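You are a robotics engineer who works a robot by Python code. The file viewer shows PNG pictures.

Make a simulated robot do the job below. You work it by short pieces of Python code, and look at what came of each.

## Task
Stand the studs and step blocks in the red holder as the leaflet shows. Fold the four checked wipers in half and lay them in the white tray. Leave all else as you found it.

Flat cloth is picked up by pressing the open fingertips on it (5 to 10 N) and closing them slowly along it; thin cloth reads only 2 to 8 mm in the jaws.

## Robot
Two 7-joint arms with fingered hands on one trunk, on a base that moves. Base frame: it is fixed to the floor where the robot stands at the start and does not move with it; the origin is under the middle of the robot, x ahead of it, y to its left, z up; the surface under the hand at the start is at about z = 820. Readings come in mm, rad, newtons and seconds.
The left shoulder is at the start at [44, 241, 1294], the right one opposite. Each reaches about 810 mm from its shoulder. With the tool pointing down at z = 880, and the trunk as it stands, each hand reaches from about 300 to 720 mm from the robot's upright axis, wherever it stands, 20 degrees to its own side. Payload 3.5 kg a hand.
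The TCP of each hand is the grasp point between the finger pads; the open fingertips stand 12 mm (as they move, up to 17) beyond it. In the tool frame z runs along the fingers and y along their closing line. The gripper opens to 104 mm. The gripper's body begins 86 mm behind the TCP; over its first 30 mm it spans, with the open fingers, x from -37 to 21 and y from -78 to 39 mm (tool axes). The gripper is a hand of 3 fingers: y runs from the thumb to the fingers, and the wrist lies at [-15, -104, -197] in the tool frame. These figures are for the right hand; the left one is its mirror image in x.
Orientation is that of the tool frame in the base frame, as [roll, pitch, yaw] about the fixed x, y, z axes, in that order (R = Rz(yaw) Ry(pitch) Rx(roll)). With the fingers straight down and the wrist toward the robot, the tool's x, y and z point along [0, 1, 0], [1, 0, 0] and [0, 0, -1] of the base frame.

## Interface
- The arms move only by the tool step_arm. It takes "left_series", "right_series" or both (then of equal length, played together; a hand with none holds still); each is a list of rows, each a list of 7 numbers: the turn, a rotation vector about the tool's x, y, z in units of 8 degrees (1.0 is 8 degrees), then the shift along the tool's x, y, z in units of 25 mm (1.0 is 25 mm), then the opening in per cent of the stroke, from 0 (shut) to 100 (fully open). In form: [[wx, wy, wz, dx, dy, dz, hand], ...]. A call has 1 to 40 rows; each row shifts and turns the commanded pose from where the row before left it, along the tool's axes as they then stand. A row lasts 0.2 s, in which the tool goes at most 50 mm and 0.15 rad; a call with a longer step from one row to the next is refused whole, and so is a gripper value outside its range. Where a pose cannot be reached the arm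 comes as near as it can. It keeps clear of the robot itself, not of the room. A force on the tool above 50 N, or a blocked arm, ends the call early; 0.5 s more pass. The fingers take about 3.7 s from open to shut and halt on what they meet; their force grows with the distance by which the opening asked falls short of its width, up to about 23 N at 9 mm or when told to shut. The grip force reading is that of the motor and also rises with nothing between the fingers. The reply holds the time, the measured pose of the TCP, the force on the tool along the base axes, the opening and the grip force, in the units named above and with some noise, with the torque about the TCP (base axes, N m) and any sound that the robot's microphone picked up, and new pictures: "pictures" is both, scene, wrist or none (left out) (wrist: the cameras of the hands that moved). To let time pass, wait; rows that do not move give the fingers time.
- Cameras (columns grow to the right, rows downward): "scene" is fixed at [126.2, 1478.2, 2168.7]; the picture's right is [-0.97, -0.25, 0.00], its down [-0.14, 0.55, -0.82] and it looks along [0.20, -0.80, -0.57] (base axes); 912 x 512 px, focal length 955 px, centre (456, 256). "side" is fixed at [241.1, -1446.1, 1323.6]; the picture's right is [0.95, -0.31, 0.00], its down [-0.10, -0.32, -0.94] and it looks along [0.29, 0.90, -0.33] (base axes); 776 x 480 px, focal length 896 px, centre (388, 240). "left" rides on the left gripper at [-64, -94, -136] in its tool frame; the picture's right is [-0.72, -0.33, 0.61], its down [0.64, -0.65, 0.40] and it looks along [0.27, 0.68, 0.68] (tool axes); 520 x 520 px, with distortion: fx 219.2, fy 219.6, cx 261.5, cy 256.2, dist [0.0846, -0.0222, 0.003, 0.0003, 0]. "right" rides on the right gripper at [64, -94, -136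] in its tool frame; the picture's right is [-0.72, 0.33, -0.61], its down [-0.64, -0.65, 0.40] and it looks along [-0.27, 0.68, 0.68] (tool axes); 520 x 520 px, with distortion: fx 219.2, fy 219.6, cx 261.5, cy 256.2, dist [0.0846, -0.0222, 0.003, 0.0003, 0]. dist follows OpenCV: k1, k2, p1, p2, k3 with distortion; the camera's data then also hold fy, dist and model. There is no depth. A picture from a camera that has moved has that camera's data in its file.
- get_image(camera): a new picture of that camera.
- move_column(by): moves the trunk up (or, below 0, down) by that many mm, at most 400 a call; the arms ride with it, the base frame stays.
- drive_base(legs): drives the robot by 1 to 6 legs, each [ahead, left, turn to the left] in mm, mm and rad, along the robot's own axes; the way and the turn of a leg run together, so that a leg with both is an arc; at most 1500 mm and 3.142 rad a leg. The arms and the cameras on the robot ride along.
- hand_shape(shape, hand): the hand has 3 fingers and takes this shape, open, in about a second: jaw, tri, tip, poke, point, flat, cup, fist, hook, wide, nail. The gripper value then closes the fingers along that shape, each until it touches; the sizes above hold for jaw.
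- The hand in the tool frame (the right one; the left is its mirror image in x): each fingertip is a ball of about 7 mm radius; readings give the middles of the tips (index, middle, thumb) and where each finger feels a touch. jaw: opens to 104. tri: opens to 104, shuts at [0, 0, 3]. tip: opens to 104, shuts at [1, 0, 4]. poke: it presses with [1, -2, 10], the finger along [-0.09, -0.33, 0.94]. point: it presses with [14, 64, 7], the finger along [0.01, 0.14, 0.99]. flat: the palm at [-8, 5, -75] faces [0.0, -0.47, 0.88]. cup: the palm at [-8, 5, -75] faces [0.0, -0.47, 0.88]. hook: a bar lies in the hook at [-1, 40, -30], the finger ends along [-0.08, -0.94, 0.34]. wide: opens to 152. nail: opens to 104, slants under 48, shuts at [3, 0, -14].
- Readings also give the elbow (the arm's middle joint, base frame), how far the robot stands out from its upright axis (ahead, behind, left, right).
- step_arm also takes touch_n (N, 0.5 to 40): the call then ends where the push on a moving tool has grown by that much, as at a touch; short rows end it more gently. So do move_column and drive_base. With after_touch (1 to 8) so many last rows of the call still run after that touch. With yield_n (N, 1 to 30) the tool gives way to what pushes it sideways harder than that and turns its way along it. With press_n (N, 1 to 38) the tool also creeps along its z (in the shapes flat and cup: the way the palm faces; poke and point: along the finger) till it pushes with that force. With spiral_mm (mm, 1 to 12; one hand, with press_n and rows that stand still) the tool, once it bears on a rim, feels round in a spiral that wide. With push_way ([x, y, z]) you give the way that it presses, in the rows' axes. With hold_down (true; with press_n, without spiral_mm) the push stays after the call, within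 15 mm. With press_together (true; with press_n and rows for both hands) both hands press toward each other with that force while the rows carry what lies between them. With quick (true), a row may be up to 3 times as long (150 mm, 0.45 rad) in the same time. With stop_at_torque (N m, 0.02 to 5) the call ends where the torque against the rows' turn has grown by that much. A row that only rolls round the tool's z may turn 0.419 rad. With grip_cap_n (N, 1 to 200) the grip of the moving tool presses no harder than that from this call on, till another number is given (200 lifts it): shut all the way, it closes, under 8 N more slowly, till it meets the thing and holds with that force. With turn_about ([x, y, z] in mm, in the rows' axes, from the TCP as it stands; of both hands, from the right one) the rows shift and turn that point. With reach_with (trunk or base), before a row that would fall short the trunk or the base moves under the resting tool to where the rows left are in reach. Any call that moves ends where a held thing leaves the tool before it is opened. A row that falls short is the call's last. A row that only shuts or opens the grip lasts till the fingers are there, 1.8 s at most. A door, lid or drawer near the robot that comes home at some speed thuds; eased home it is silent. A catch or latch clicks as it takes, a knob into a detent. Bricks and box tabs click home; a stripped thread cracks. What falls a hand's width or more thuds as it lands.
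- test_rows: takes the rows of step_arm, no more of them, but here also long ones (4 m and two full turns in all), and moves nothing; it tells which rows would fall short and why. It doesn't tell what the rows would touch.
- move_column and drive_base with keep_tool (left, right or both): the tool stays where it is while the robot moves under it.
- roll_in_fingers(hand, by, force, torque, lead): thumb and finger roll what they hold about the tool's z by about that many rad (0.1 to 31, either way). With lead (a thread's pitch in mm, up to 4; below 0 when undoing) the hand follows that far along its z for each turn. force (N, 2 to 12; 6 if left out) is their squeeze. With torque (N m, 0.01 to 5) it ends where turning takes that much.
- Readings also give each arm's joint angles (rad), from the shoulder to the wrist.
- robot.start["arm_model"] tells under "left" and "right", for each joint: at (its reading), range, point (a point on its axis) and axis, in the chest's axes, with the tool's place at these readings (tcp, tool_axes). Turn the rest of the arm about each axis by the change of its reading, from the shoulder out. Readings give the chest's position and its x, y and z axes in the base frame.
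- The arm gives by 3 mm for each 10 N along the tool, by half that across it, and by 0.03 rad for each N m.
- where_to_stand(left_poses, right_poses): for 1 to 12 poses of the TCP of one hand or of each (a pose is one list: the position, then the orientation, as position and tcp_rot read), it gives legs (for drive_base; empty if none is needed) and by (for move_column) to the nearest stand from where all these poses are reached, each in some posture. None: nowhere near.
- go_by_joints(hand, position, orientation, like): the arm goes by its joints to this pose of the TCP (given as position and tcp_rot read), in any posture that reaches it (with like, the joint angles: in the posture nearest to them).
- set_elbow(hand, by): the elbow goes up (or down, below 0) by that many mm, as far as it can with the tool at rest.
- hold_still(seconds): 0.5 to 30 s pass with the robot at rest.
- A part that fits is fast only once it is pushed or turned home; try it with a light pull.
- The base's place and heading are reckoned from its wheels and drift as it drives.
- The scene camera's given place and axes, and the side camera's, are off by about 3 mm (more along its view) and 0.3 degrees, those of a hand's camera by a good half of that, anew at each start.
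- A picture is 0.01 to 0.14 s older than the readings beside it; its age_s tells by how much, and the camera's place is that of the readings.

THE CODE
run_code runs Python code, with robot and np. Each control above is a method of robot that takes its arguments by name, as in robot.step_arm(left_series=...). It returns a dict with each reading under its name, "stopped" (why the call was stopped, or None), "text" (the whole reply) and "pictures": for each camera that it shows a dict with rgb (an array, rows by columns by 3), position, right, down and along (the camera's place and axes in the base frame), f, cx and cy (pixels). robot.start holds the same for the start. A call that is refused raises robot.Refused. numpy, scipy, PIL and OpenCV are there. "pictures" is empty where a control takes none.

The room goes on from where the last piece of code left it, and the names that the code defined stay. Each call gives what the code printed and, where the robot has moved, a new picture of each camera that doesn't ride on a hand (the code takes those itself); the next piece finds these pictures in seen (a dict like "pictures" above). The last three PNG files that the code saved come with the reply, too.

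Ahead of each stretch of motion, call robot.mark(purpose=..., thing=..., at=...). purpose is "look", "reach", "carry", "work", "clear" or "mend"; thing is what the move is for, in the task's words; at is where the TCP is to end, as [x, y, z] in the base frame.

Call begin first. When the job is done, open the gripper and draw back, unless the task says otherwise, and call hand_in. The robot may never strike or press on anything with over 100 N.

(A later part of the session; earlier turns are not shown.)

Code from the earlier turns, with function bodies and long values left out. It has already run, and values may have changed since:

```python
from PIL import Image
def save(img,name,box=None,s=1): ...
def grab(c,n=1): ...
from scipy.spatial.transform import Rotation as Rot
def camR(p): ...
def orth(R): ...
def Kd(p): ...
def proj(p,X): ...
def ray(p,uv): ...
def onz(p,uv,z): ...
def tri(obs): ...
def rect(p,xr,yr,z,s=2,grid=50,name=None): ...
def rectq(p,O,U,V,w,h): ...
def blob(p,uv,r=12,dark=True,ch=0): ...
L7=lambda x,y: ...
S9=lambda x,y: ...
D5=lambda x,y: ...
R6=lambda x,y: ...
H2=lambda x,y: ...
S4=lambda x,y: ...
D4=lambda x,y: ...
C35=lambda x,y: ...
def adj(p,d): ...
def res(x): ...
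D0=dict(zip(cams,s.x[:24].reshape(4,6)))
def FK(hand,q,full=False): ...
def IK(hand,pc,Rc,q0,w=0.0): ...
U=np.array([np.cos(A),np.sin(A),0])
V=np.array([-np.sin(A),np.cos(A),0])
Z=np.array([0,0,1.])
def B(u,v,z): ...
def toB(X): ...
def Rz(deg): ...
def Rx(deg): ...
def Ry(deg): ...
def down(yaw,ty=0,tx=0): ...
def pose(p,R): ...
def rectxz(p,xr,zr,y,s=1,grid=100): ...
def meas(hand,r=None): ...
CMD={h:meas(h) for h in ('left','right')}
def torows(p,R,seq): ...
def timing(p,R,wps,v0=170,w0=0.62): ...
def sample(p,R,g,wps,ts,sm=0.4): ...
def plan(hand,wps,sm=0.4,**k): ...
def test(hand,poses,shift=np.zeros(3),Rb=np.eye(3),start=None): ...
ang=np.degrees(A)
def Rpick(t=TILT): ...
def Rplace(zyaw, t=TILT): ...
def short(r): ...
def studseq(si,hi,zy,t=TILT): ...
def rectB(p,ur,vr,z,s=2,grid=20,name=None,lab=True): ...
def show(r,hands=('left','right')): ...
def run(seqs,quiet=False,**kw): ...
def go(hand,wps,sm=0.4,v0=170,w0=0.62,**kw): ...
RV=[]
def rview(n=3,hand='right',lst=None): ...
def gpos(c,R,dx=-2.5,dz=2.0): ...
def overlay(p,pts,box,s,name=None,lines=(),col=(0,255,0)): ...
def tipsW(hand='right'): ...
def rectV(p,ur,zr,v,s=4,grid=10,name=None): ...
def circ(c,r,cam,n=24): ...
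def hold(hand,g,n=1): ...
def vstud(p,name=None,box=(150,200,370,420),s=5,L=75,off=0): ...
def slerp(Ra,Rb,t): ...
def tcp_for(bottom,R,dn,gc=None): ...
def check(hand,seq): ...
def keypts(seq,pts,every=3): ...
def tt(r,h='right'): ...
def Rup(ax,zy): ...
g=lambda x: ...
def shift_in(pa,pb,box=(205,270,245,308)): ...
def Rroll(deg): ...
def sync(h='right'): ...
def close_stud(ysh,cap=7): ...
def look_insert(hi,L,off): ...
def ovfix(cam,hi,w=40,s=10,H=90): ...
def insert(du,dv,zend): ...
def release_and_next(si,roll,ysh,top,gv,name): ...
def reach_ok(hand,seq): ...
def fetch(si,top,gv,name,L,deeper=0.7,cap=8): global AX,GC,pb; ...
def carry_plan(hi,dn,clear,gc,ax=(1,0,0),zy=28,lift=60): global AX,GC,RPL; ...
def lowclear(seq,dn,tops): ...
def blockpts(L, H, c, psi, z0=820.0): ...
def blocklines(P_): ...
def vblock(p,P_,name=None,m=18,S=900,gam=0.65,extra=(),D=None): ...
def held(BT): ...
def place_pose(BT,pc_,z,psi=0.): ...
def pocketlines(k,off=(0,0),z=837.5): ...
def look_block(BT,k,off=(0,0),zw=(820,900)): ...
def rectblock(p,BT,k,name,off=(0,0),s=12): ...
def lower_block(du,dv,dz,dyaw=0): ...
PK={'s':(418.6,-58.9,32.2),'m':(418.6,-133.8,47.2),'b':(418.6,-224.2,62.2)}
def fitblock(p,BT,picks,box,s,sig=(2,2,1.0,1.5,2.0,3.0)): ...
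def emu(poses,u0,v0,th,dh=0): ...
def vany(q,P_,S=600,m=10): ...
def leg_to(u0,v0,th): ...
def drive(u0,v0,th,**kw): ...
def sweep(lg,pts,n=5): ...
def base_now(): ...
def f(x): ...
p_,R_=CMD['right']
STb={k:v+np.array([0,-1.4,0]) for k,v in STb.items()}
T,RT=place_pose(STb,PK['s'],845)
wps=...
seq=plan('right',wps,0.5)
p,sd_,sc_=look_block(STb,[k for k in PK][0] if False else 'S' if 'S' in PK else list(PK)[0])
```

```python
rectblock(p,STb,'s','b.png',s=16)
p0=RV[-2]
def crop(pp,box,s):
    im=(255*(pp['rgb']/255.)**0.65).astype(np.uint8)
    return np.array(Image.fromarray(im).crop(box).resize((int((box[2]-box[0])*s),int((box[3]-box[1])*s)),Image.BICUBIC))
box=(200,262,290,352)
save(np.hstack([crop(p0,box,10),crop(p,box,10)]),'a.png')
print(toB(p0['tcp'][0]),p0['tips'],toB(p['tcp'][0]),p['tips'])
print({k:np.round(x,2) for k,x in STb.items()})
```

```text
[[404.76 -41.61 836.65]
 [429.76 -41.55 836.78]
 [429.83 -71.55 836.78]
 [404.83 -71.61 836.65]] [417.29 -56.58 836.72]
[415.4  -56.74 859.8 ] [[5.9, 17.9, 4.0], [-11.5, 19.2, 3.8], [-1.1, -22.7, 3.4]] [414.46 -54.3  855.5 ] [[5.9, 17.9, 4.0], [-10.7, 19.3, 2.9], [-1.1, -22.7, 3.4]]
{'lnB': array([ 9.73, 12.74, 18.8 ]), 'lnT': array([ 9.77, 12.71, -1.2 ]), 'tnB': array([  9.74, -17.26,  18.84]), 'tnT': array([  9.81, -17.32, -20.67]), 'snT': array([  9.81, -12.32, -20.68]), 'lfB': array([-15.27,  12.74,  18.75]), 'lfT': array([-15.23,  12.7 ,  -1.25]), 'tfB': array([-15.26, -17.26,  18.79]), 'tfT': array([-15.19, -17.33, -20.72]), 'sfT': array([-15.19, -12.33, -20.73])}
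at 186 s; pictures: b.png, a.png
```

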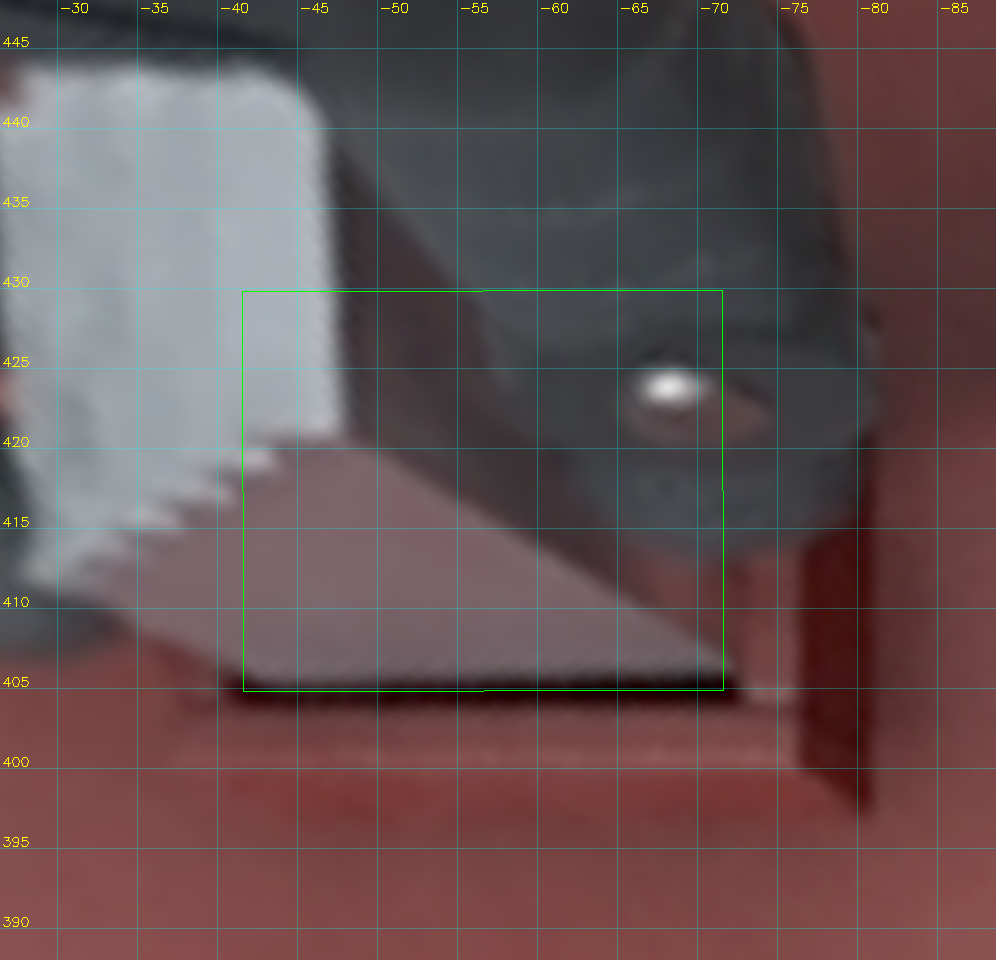

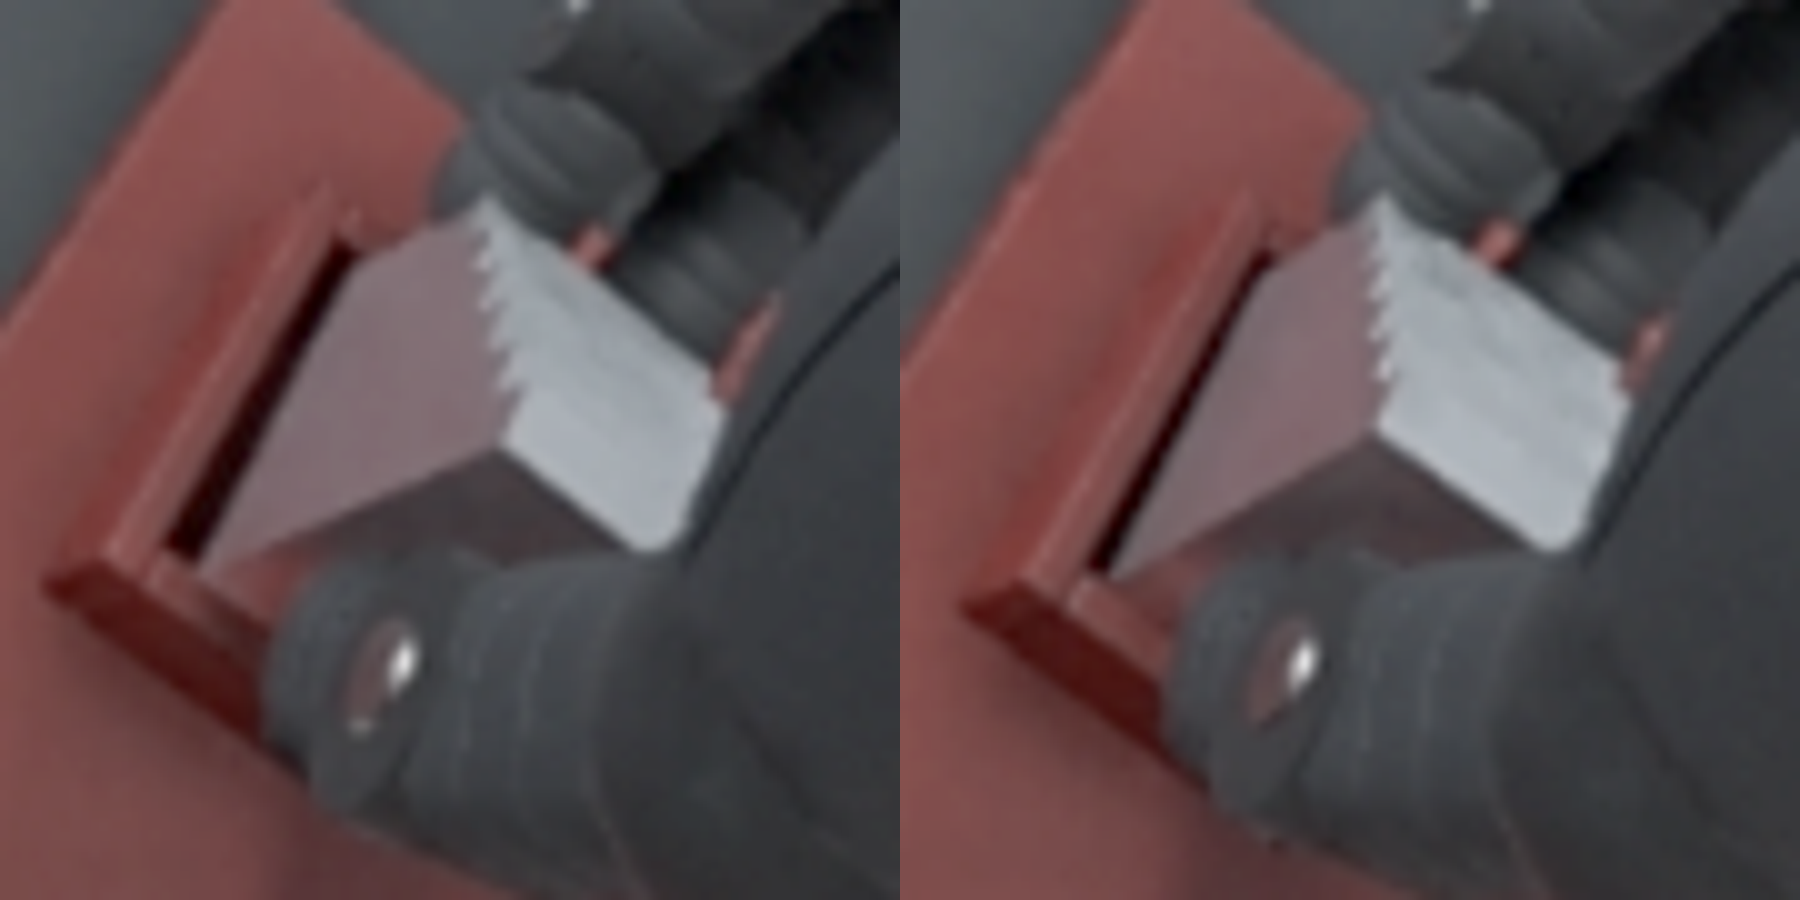

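```python
M0=fitblock(p0,STb,dict(lnT=(485,200),tnT=(500,447),tnB=(196,588),lnB=(356,262),lfT=(716,388)),box,10)
M1=fitblock(p,STb,dict(lnT=(482,200),tnT=(477,432),tnB=(210,582),lnB=(372,258),lfT=(722,368)),box,10)
for M,pp in ((M0,p0),(M1,p)):
    tp,R=pp['tcp']
    print({k:toB(tp+R@M[k]).round(2).tolist() for k in ('lnB','lfB','tfB','tnB','tnT')})
```

```text
fit [-0.2  -1.2  -0.5   0.22  0.45 -0.89] res [ 0.54 -0.23 -0.09  0.3  -0.17 -0.63 -0.14  1.2  -0.16 -0.61]
fit [-0.66  0.34  0.26 -0.98 -3.11 -1.2 ] res [ 0.63 -0.98 -0.02  0.39 -0.15 -0.52 -0.51  1.29  0.03 -0.18]
{'lnB': [405.58, -45.49, 841.51], 'lfB': [430.57, -45.05, 841.43], 'tfB': [431.11, -75.04, 841.55], 'tnB': [406.11, -75.49, 841.62], 'tnT': [406.22, -75.34, 881.14]}
{'lnB': [406.0, -41.25, 835.98], 'lfB': [430.94, -40.68, 837.47], 'tfB': [431.66, -70.67, 836.97], 'tnB': [406.71, -71.24, 835.49], 'tnT': [404.38, -71.94, 874.93]}
at 186 s; pictures: none, as the robot has not moved
```

```python
def pose_for(M,c,frac=1.0):
    # tool pose with block upright and its bottom centre at c
    b=np.mean([M[k] for k in ('lnB','lfB','tfB','tnB')],0)
    eu=M['lfB']-M['lnB']; eu/=np.linalg.norm(eu); ev=M['lnB']-M['tnB']; ev-=eu*(ev@eu); ev/=np.linalg.norm(ev); ez=np.cross(eu,ev)
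    R=np.stack([U,V,Z],1)@np.stack([eu,ev,ez],1).T
    return c-R@b,R
sync()
T,Rt=pose_for(M1,B(417.3,-56.7,838.0))
print(toB(T),np.degrees(Rot.from_matrix(CMD['right'][1].T@Rt).as_rotvec()))
robot.mark(purpose='carry',thing='small step block',at=list(map(float,T-Z*7.5)))
r=go('right',[(T,Rt,0,8,0.4),(T-Z*7.5,Rt,0,12)],sm=0.2,touch_n=4); tt(r)
STb=M1
p,sd_,sc_=look_block(STb,'s'); rectblock(p,STb,'s','b.png',s=16)
```

```text
[414.11 -54.62 857.22] [0.98 3.4  1.33]
t 187.4 stopped: None base [50.6, -311.5, 0.534] chest [84.8, -293.5, 1237.5]
  right B [414.46 -54.3  850.3 ] err [0.42 0.23 0.58] [ 0.06 -0.12  0.3 ] F [0.5, -0.1, 0.6] w 25.0 gf 12.1 elb [420.0, -534.0, 1008.0]
    q [0.627, 0.557, -1.101, 2.107, 0.485, -1.215, 0.511] tips [[5.9, 17.9, 4.0], [-11.1, 17.9, 2.8], [-0.4, -22.1, 3.3]]
  > right_touch: [[5.8, 13.4, 4.2], [-12.1, 14.0, 5.9], [-0.6, -16.7, 3.6]]
  > right joints allow a turn about the tool's z of: [1.222, -3.142]
187.4 None w 25.0 gf 12.1 tips [[5.9, 17.9, 4.0], [-11.1, 17.9, 2.8], [-0.4, -22.1, 3.3]] touch [[5.8, 13.4, 4.2], [-12.1, 14.0, 5.9], [-0.6, -16.7, 3.6]] F [0.5, -0.1, 0.6]
box (196, 256, 302, 362) scale 9.433962264150944
[[405.26 -41.35 831.05]
 [430.26 -41.48 831.1 ]
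 [430.1  -71.48 831.14]
 [405.1  -71.35 831.09]] [417.68 -56.42 831.09]
at 187 s; pictures: scene, side, a.png, c.png, b.png
```

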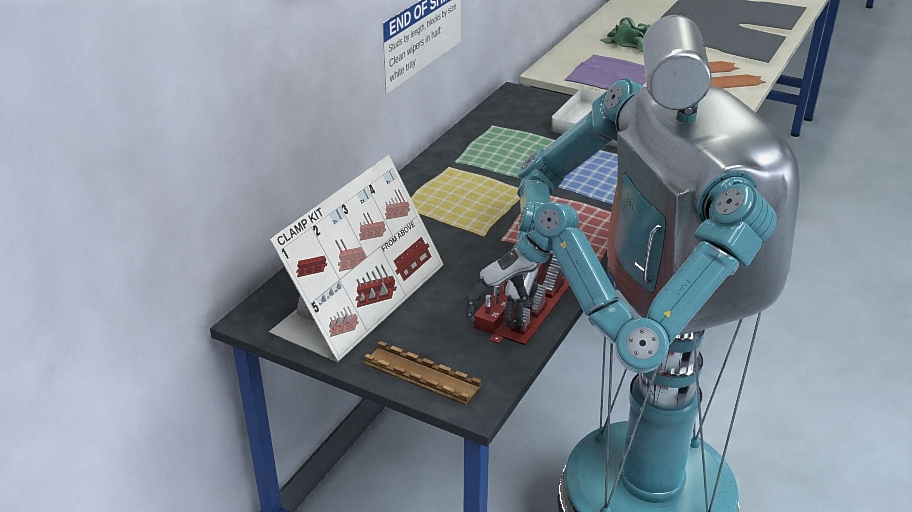

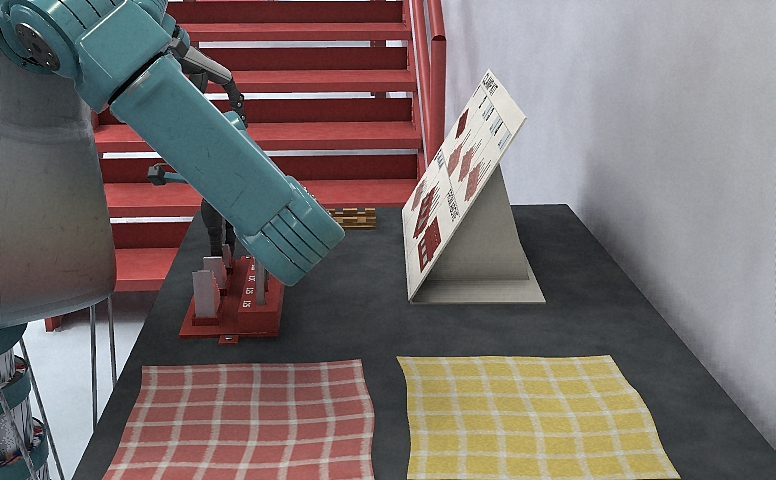

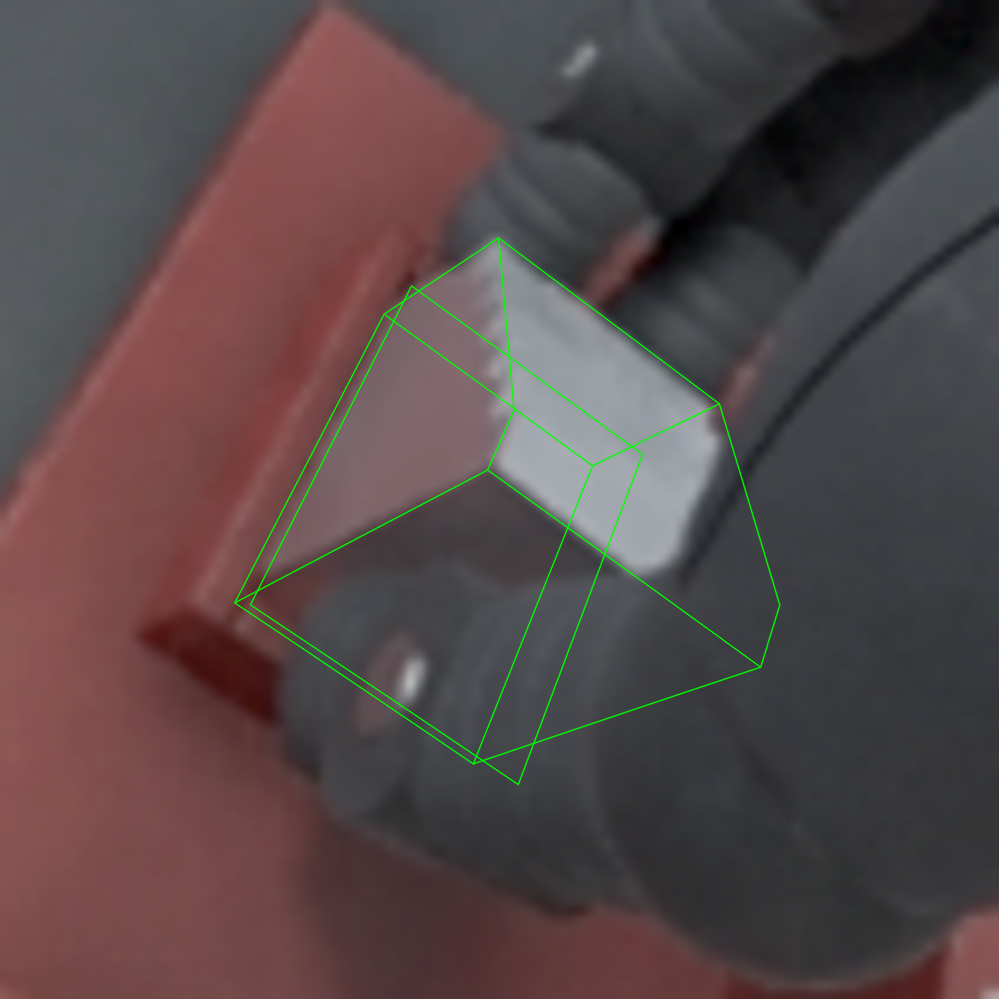

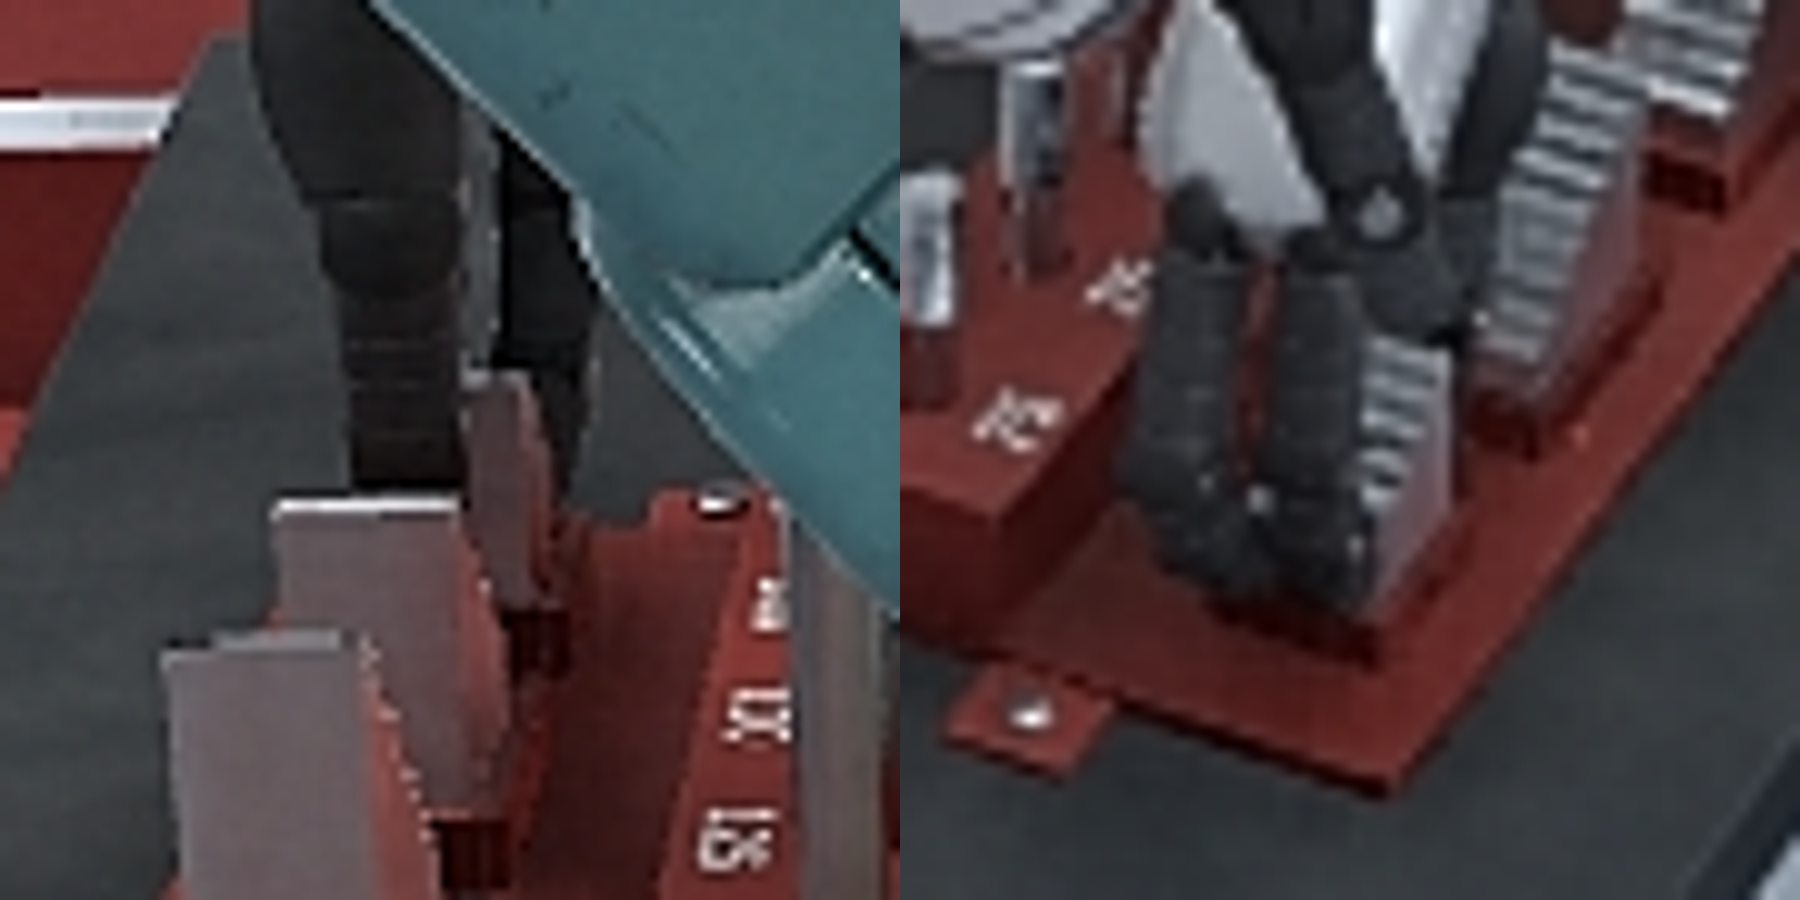

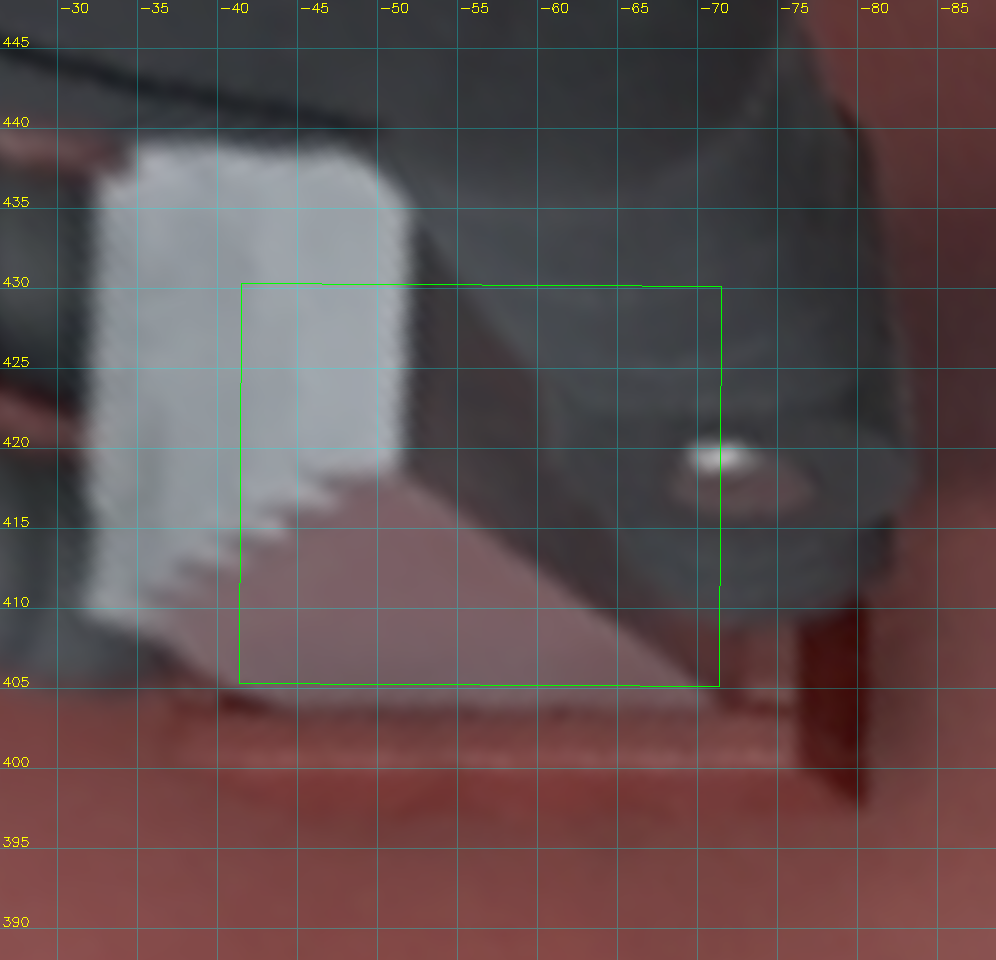

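```python
sync(); p_,R_=CMD['right']
robot.mark(purpose='clear',thing='small step block',at=list(map(float,p_+Z*75)))
seq=hold('right',38,1)
r=run({'right':seq}); 
r=go('right',[(p_+Z*20,R_,40,70),(p_+Z*75,down(ang+90),55,150)],sm=0.3)
p,sd_,sc_=look_block(STb,'s')
q=adj(p,D0['right']); q['rgb']=(255*(p['rgb']/255.)**0.65).astype(np.uint8); save(q,'a.png',None,2)
```

```text
t 188.8 stopped: None base [50.6, -311.5, 0.534] chest [84.6, -293.6, 1237.5]
  right B [414.32 -54.54 849.5 ] err [-0.2 -0.2 -0.8] [ 0.11 -0.11  0.  ] F [0.5, 0.1, 0.5] w 39.4 gf 0.1 elb [420.0, -534.0, 1008.0]
    q [0.627, 0.555, -1.101, 2.105, 0.483, -1.215, 0.511] tips [[5.9, 25.5, 4.1], [-11.0, 27.4, 4.1], [0.4, -27.4, 2.8]]
  > right joints allow a turn about the tool's z of: [1.222, -3.142]
t 190.2 stopped: None base [50.6, -311.5, 0.534] chest [84.7, -293.6, 1237.5]
  right B [414.53 -54.59 925.1 ] err [ 0.  -0.3 -0.2] [ 0.02  0.11 -0.03] F [-0.6, -0.3, -0.6] w 55.7 gf 0.1 elb [442.0, -516.0, 1026.0]
    q [0.745, 0.538, -1.044, 2.271, 0.569, -1.433, 0.539] tips [[5.3, 35.7, 4.5], [-10.6, 34.9, 3.8], [0.3, -36.1, 2.0]]
  > right joints allow a turn about the tool's z of: [0.873, -2.967]
box (196, 255, 302, 361) scale 9.433962264150944
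at 190 s; pictures: scene, side, c.png, a.png
```

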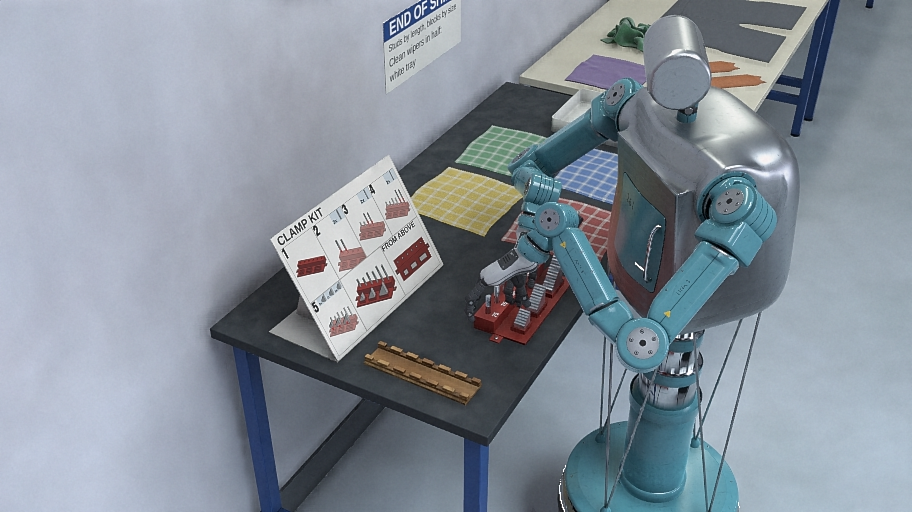

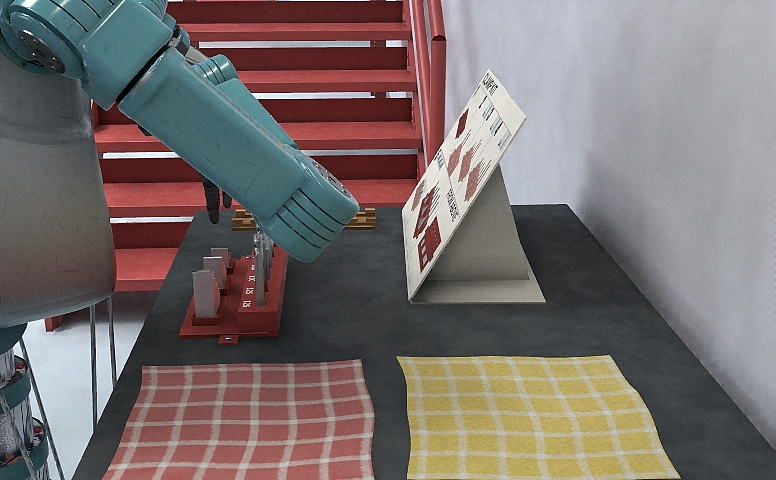

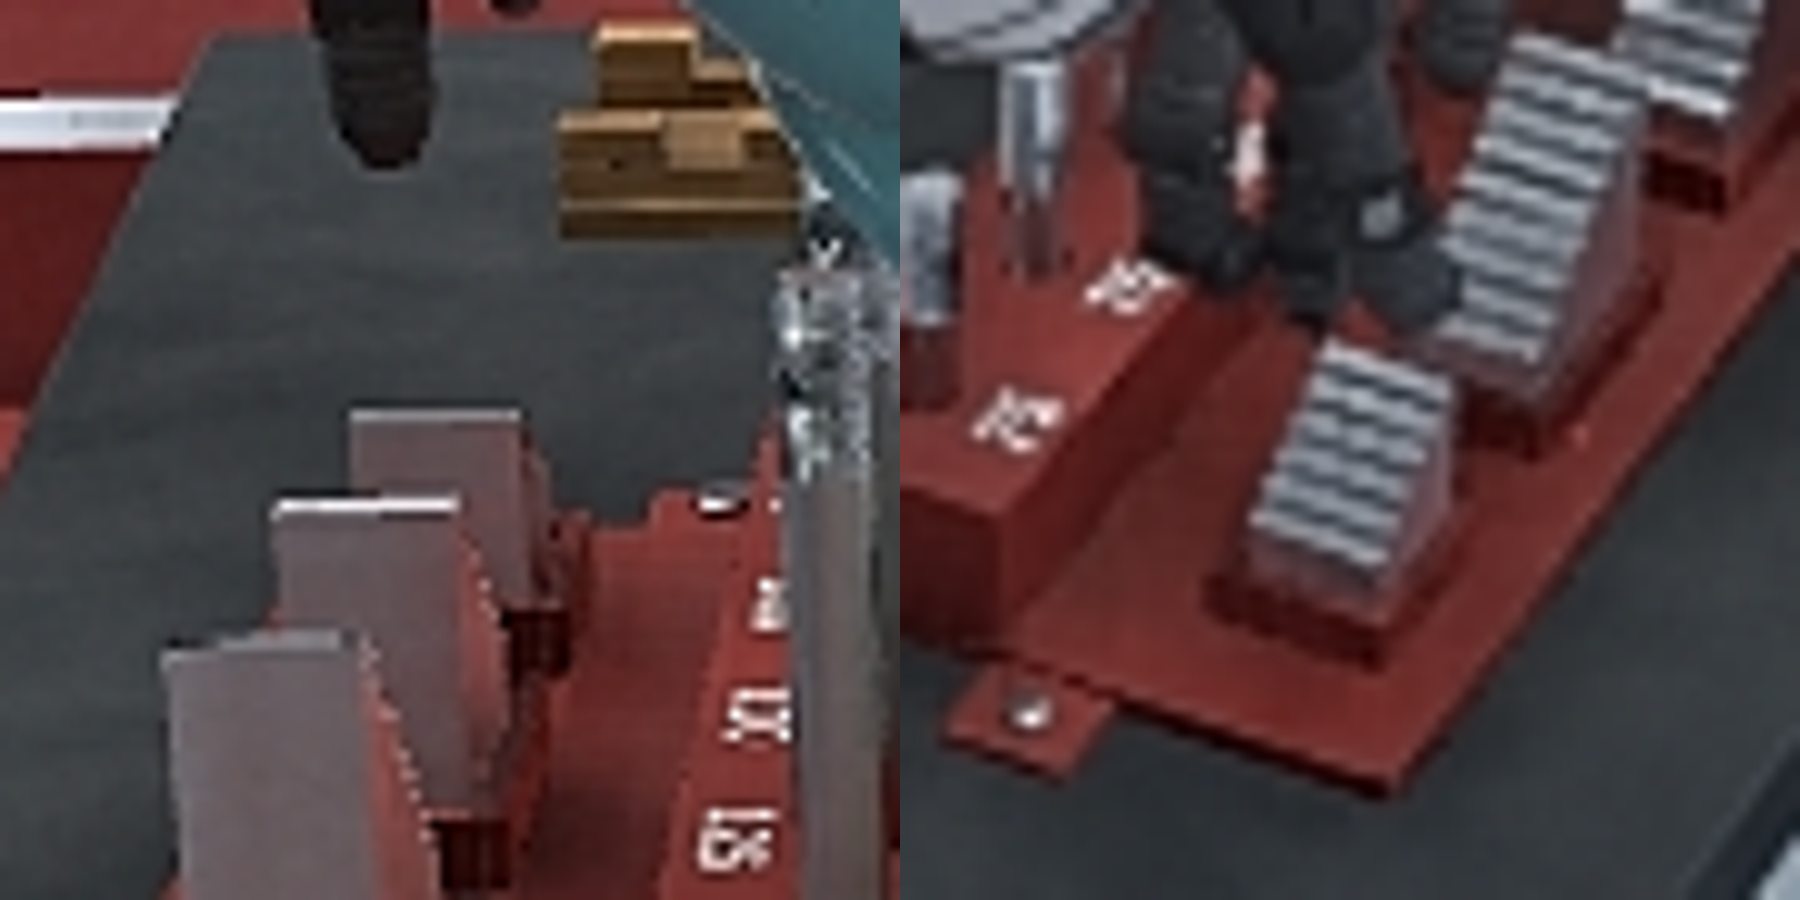

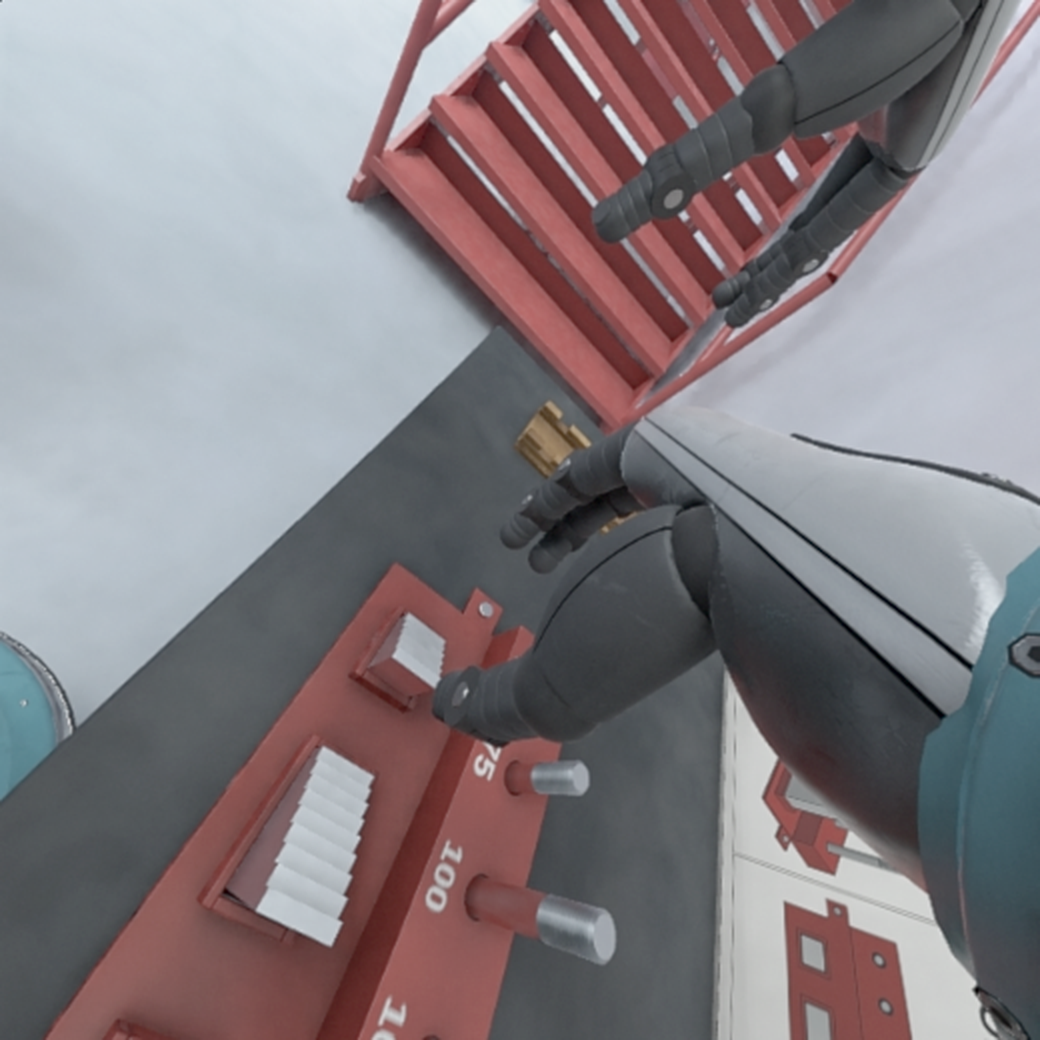

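```python
s0=adj(robot.start['pictures']['scene'],D0['scene'])
save(s0,'a.png',(400,40,720,280),5)
rectB(s0,(300,1050),(-1300,-300),820.5,1.6,50,'b.png')
sd=adj(grab('side',4),D0['side'])
rectB(sd,(320,980),(-720,-300),821.5,2.2,50,'c.png')
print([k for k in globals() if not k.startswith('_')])
```

```text
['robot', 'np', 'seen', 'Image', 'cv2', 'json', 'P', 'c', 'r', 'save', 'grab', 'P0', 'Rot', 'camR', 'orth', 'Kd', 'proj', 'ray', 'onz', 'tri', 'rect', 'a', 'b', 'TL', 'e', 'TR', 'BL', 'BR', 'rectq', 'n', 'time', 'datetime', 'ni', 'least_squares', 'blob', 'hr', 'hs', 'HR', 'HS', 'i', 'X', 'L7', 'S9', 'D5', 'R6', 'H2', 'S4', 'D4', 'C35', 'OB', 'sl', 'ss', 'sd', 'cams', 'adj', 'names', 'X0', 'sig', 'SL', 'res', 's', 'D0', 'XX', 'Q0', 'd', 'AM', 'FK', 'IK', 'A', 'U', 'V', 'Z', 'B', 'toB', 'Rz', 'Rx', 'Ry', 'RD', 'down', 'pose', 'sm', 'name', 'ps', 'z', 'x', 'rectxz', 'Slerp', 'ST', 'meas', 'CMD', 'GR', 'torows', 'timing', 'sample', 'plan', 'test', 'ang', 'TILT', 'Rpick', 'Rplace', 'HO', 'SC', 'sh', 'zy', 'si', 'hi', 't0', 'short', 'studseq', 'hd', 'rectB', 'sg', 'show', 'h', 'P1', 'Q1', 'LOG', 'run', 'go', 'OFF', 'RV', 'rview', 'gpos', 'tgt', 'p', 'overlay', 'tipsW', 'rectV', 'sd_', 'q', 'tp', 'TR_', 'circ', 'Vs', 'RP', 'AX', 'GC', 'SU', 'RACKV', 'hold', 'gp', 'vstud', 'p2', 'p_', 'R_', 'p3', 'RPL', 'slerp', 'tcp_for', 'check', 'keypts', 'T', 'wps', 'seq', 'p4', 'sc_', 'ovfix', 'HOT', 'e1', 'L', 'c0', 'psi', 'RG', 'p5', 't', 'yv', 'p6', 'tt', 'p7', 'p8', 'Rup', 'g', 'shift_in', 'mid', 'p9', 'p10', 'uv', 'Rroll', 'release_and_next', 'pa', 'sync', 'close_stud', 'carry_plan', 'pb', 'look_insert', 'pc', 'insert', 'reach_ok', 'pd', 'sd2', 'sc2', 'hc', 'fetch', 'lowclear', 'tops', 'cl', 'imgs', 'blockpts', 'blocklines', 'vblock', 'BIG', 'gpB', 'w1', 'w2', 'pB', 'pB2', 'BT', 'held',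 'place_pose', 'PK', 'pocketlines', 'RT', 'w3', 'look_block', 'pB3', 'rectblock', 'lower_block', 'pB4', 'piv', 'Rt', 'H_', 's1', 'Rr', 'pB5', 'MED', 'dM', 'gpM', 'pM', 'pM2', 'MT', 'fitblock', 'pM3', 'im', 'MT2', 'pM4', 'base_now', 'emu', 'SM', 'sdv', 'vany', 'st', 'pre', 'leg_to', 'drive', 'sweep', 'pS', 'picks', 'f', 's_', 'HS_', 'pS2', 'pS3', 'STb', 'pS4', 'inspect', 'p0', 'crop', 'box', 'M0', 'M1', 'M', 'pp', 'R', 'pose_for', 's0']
at 190 s; pictures: a.png, b.png, c.png
```

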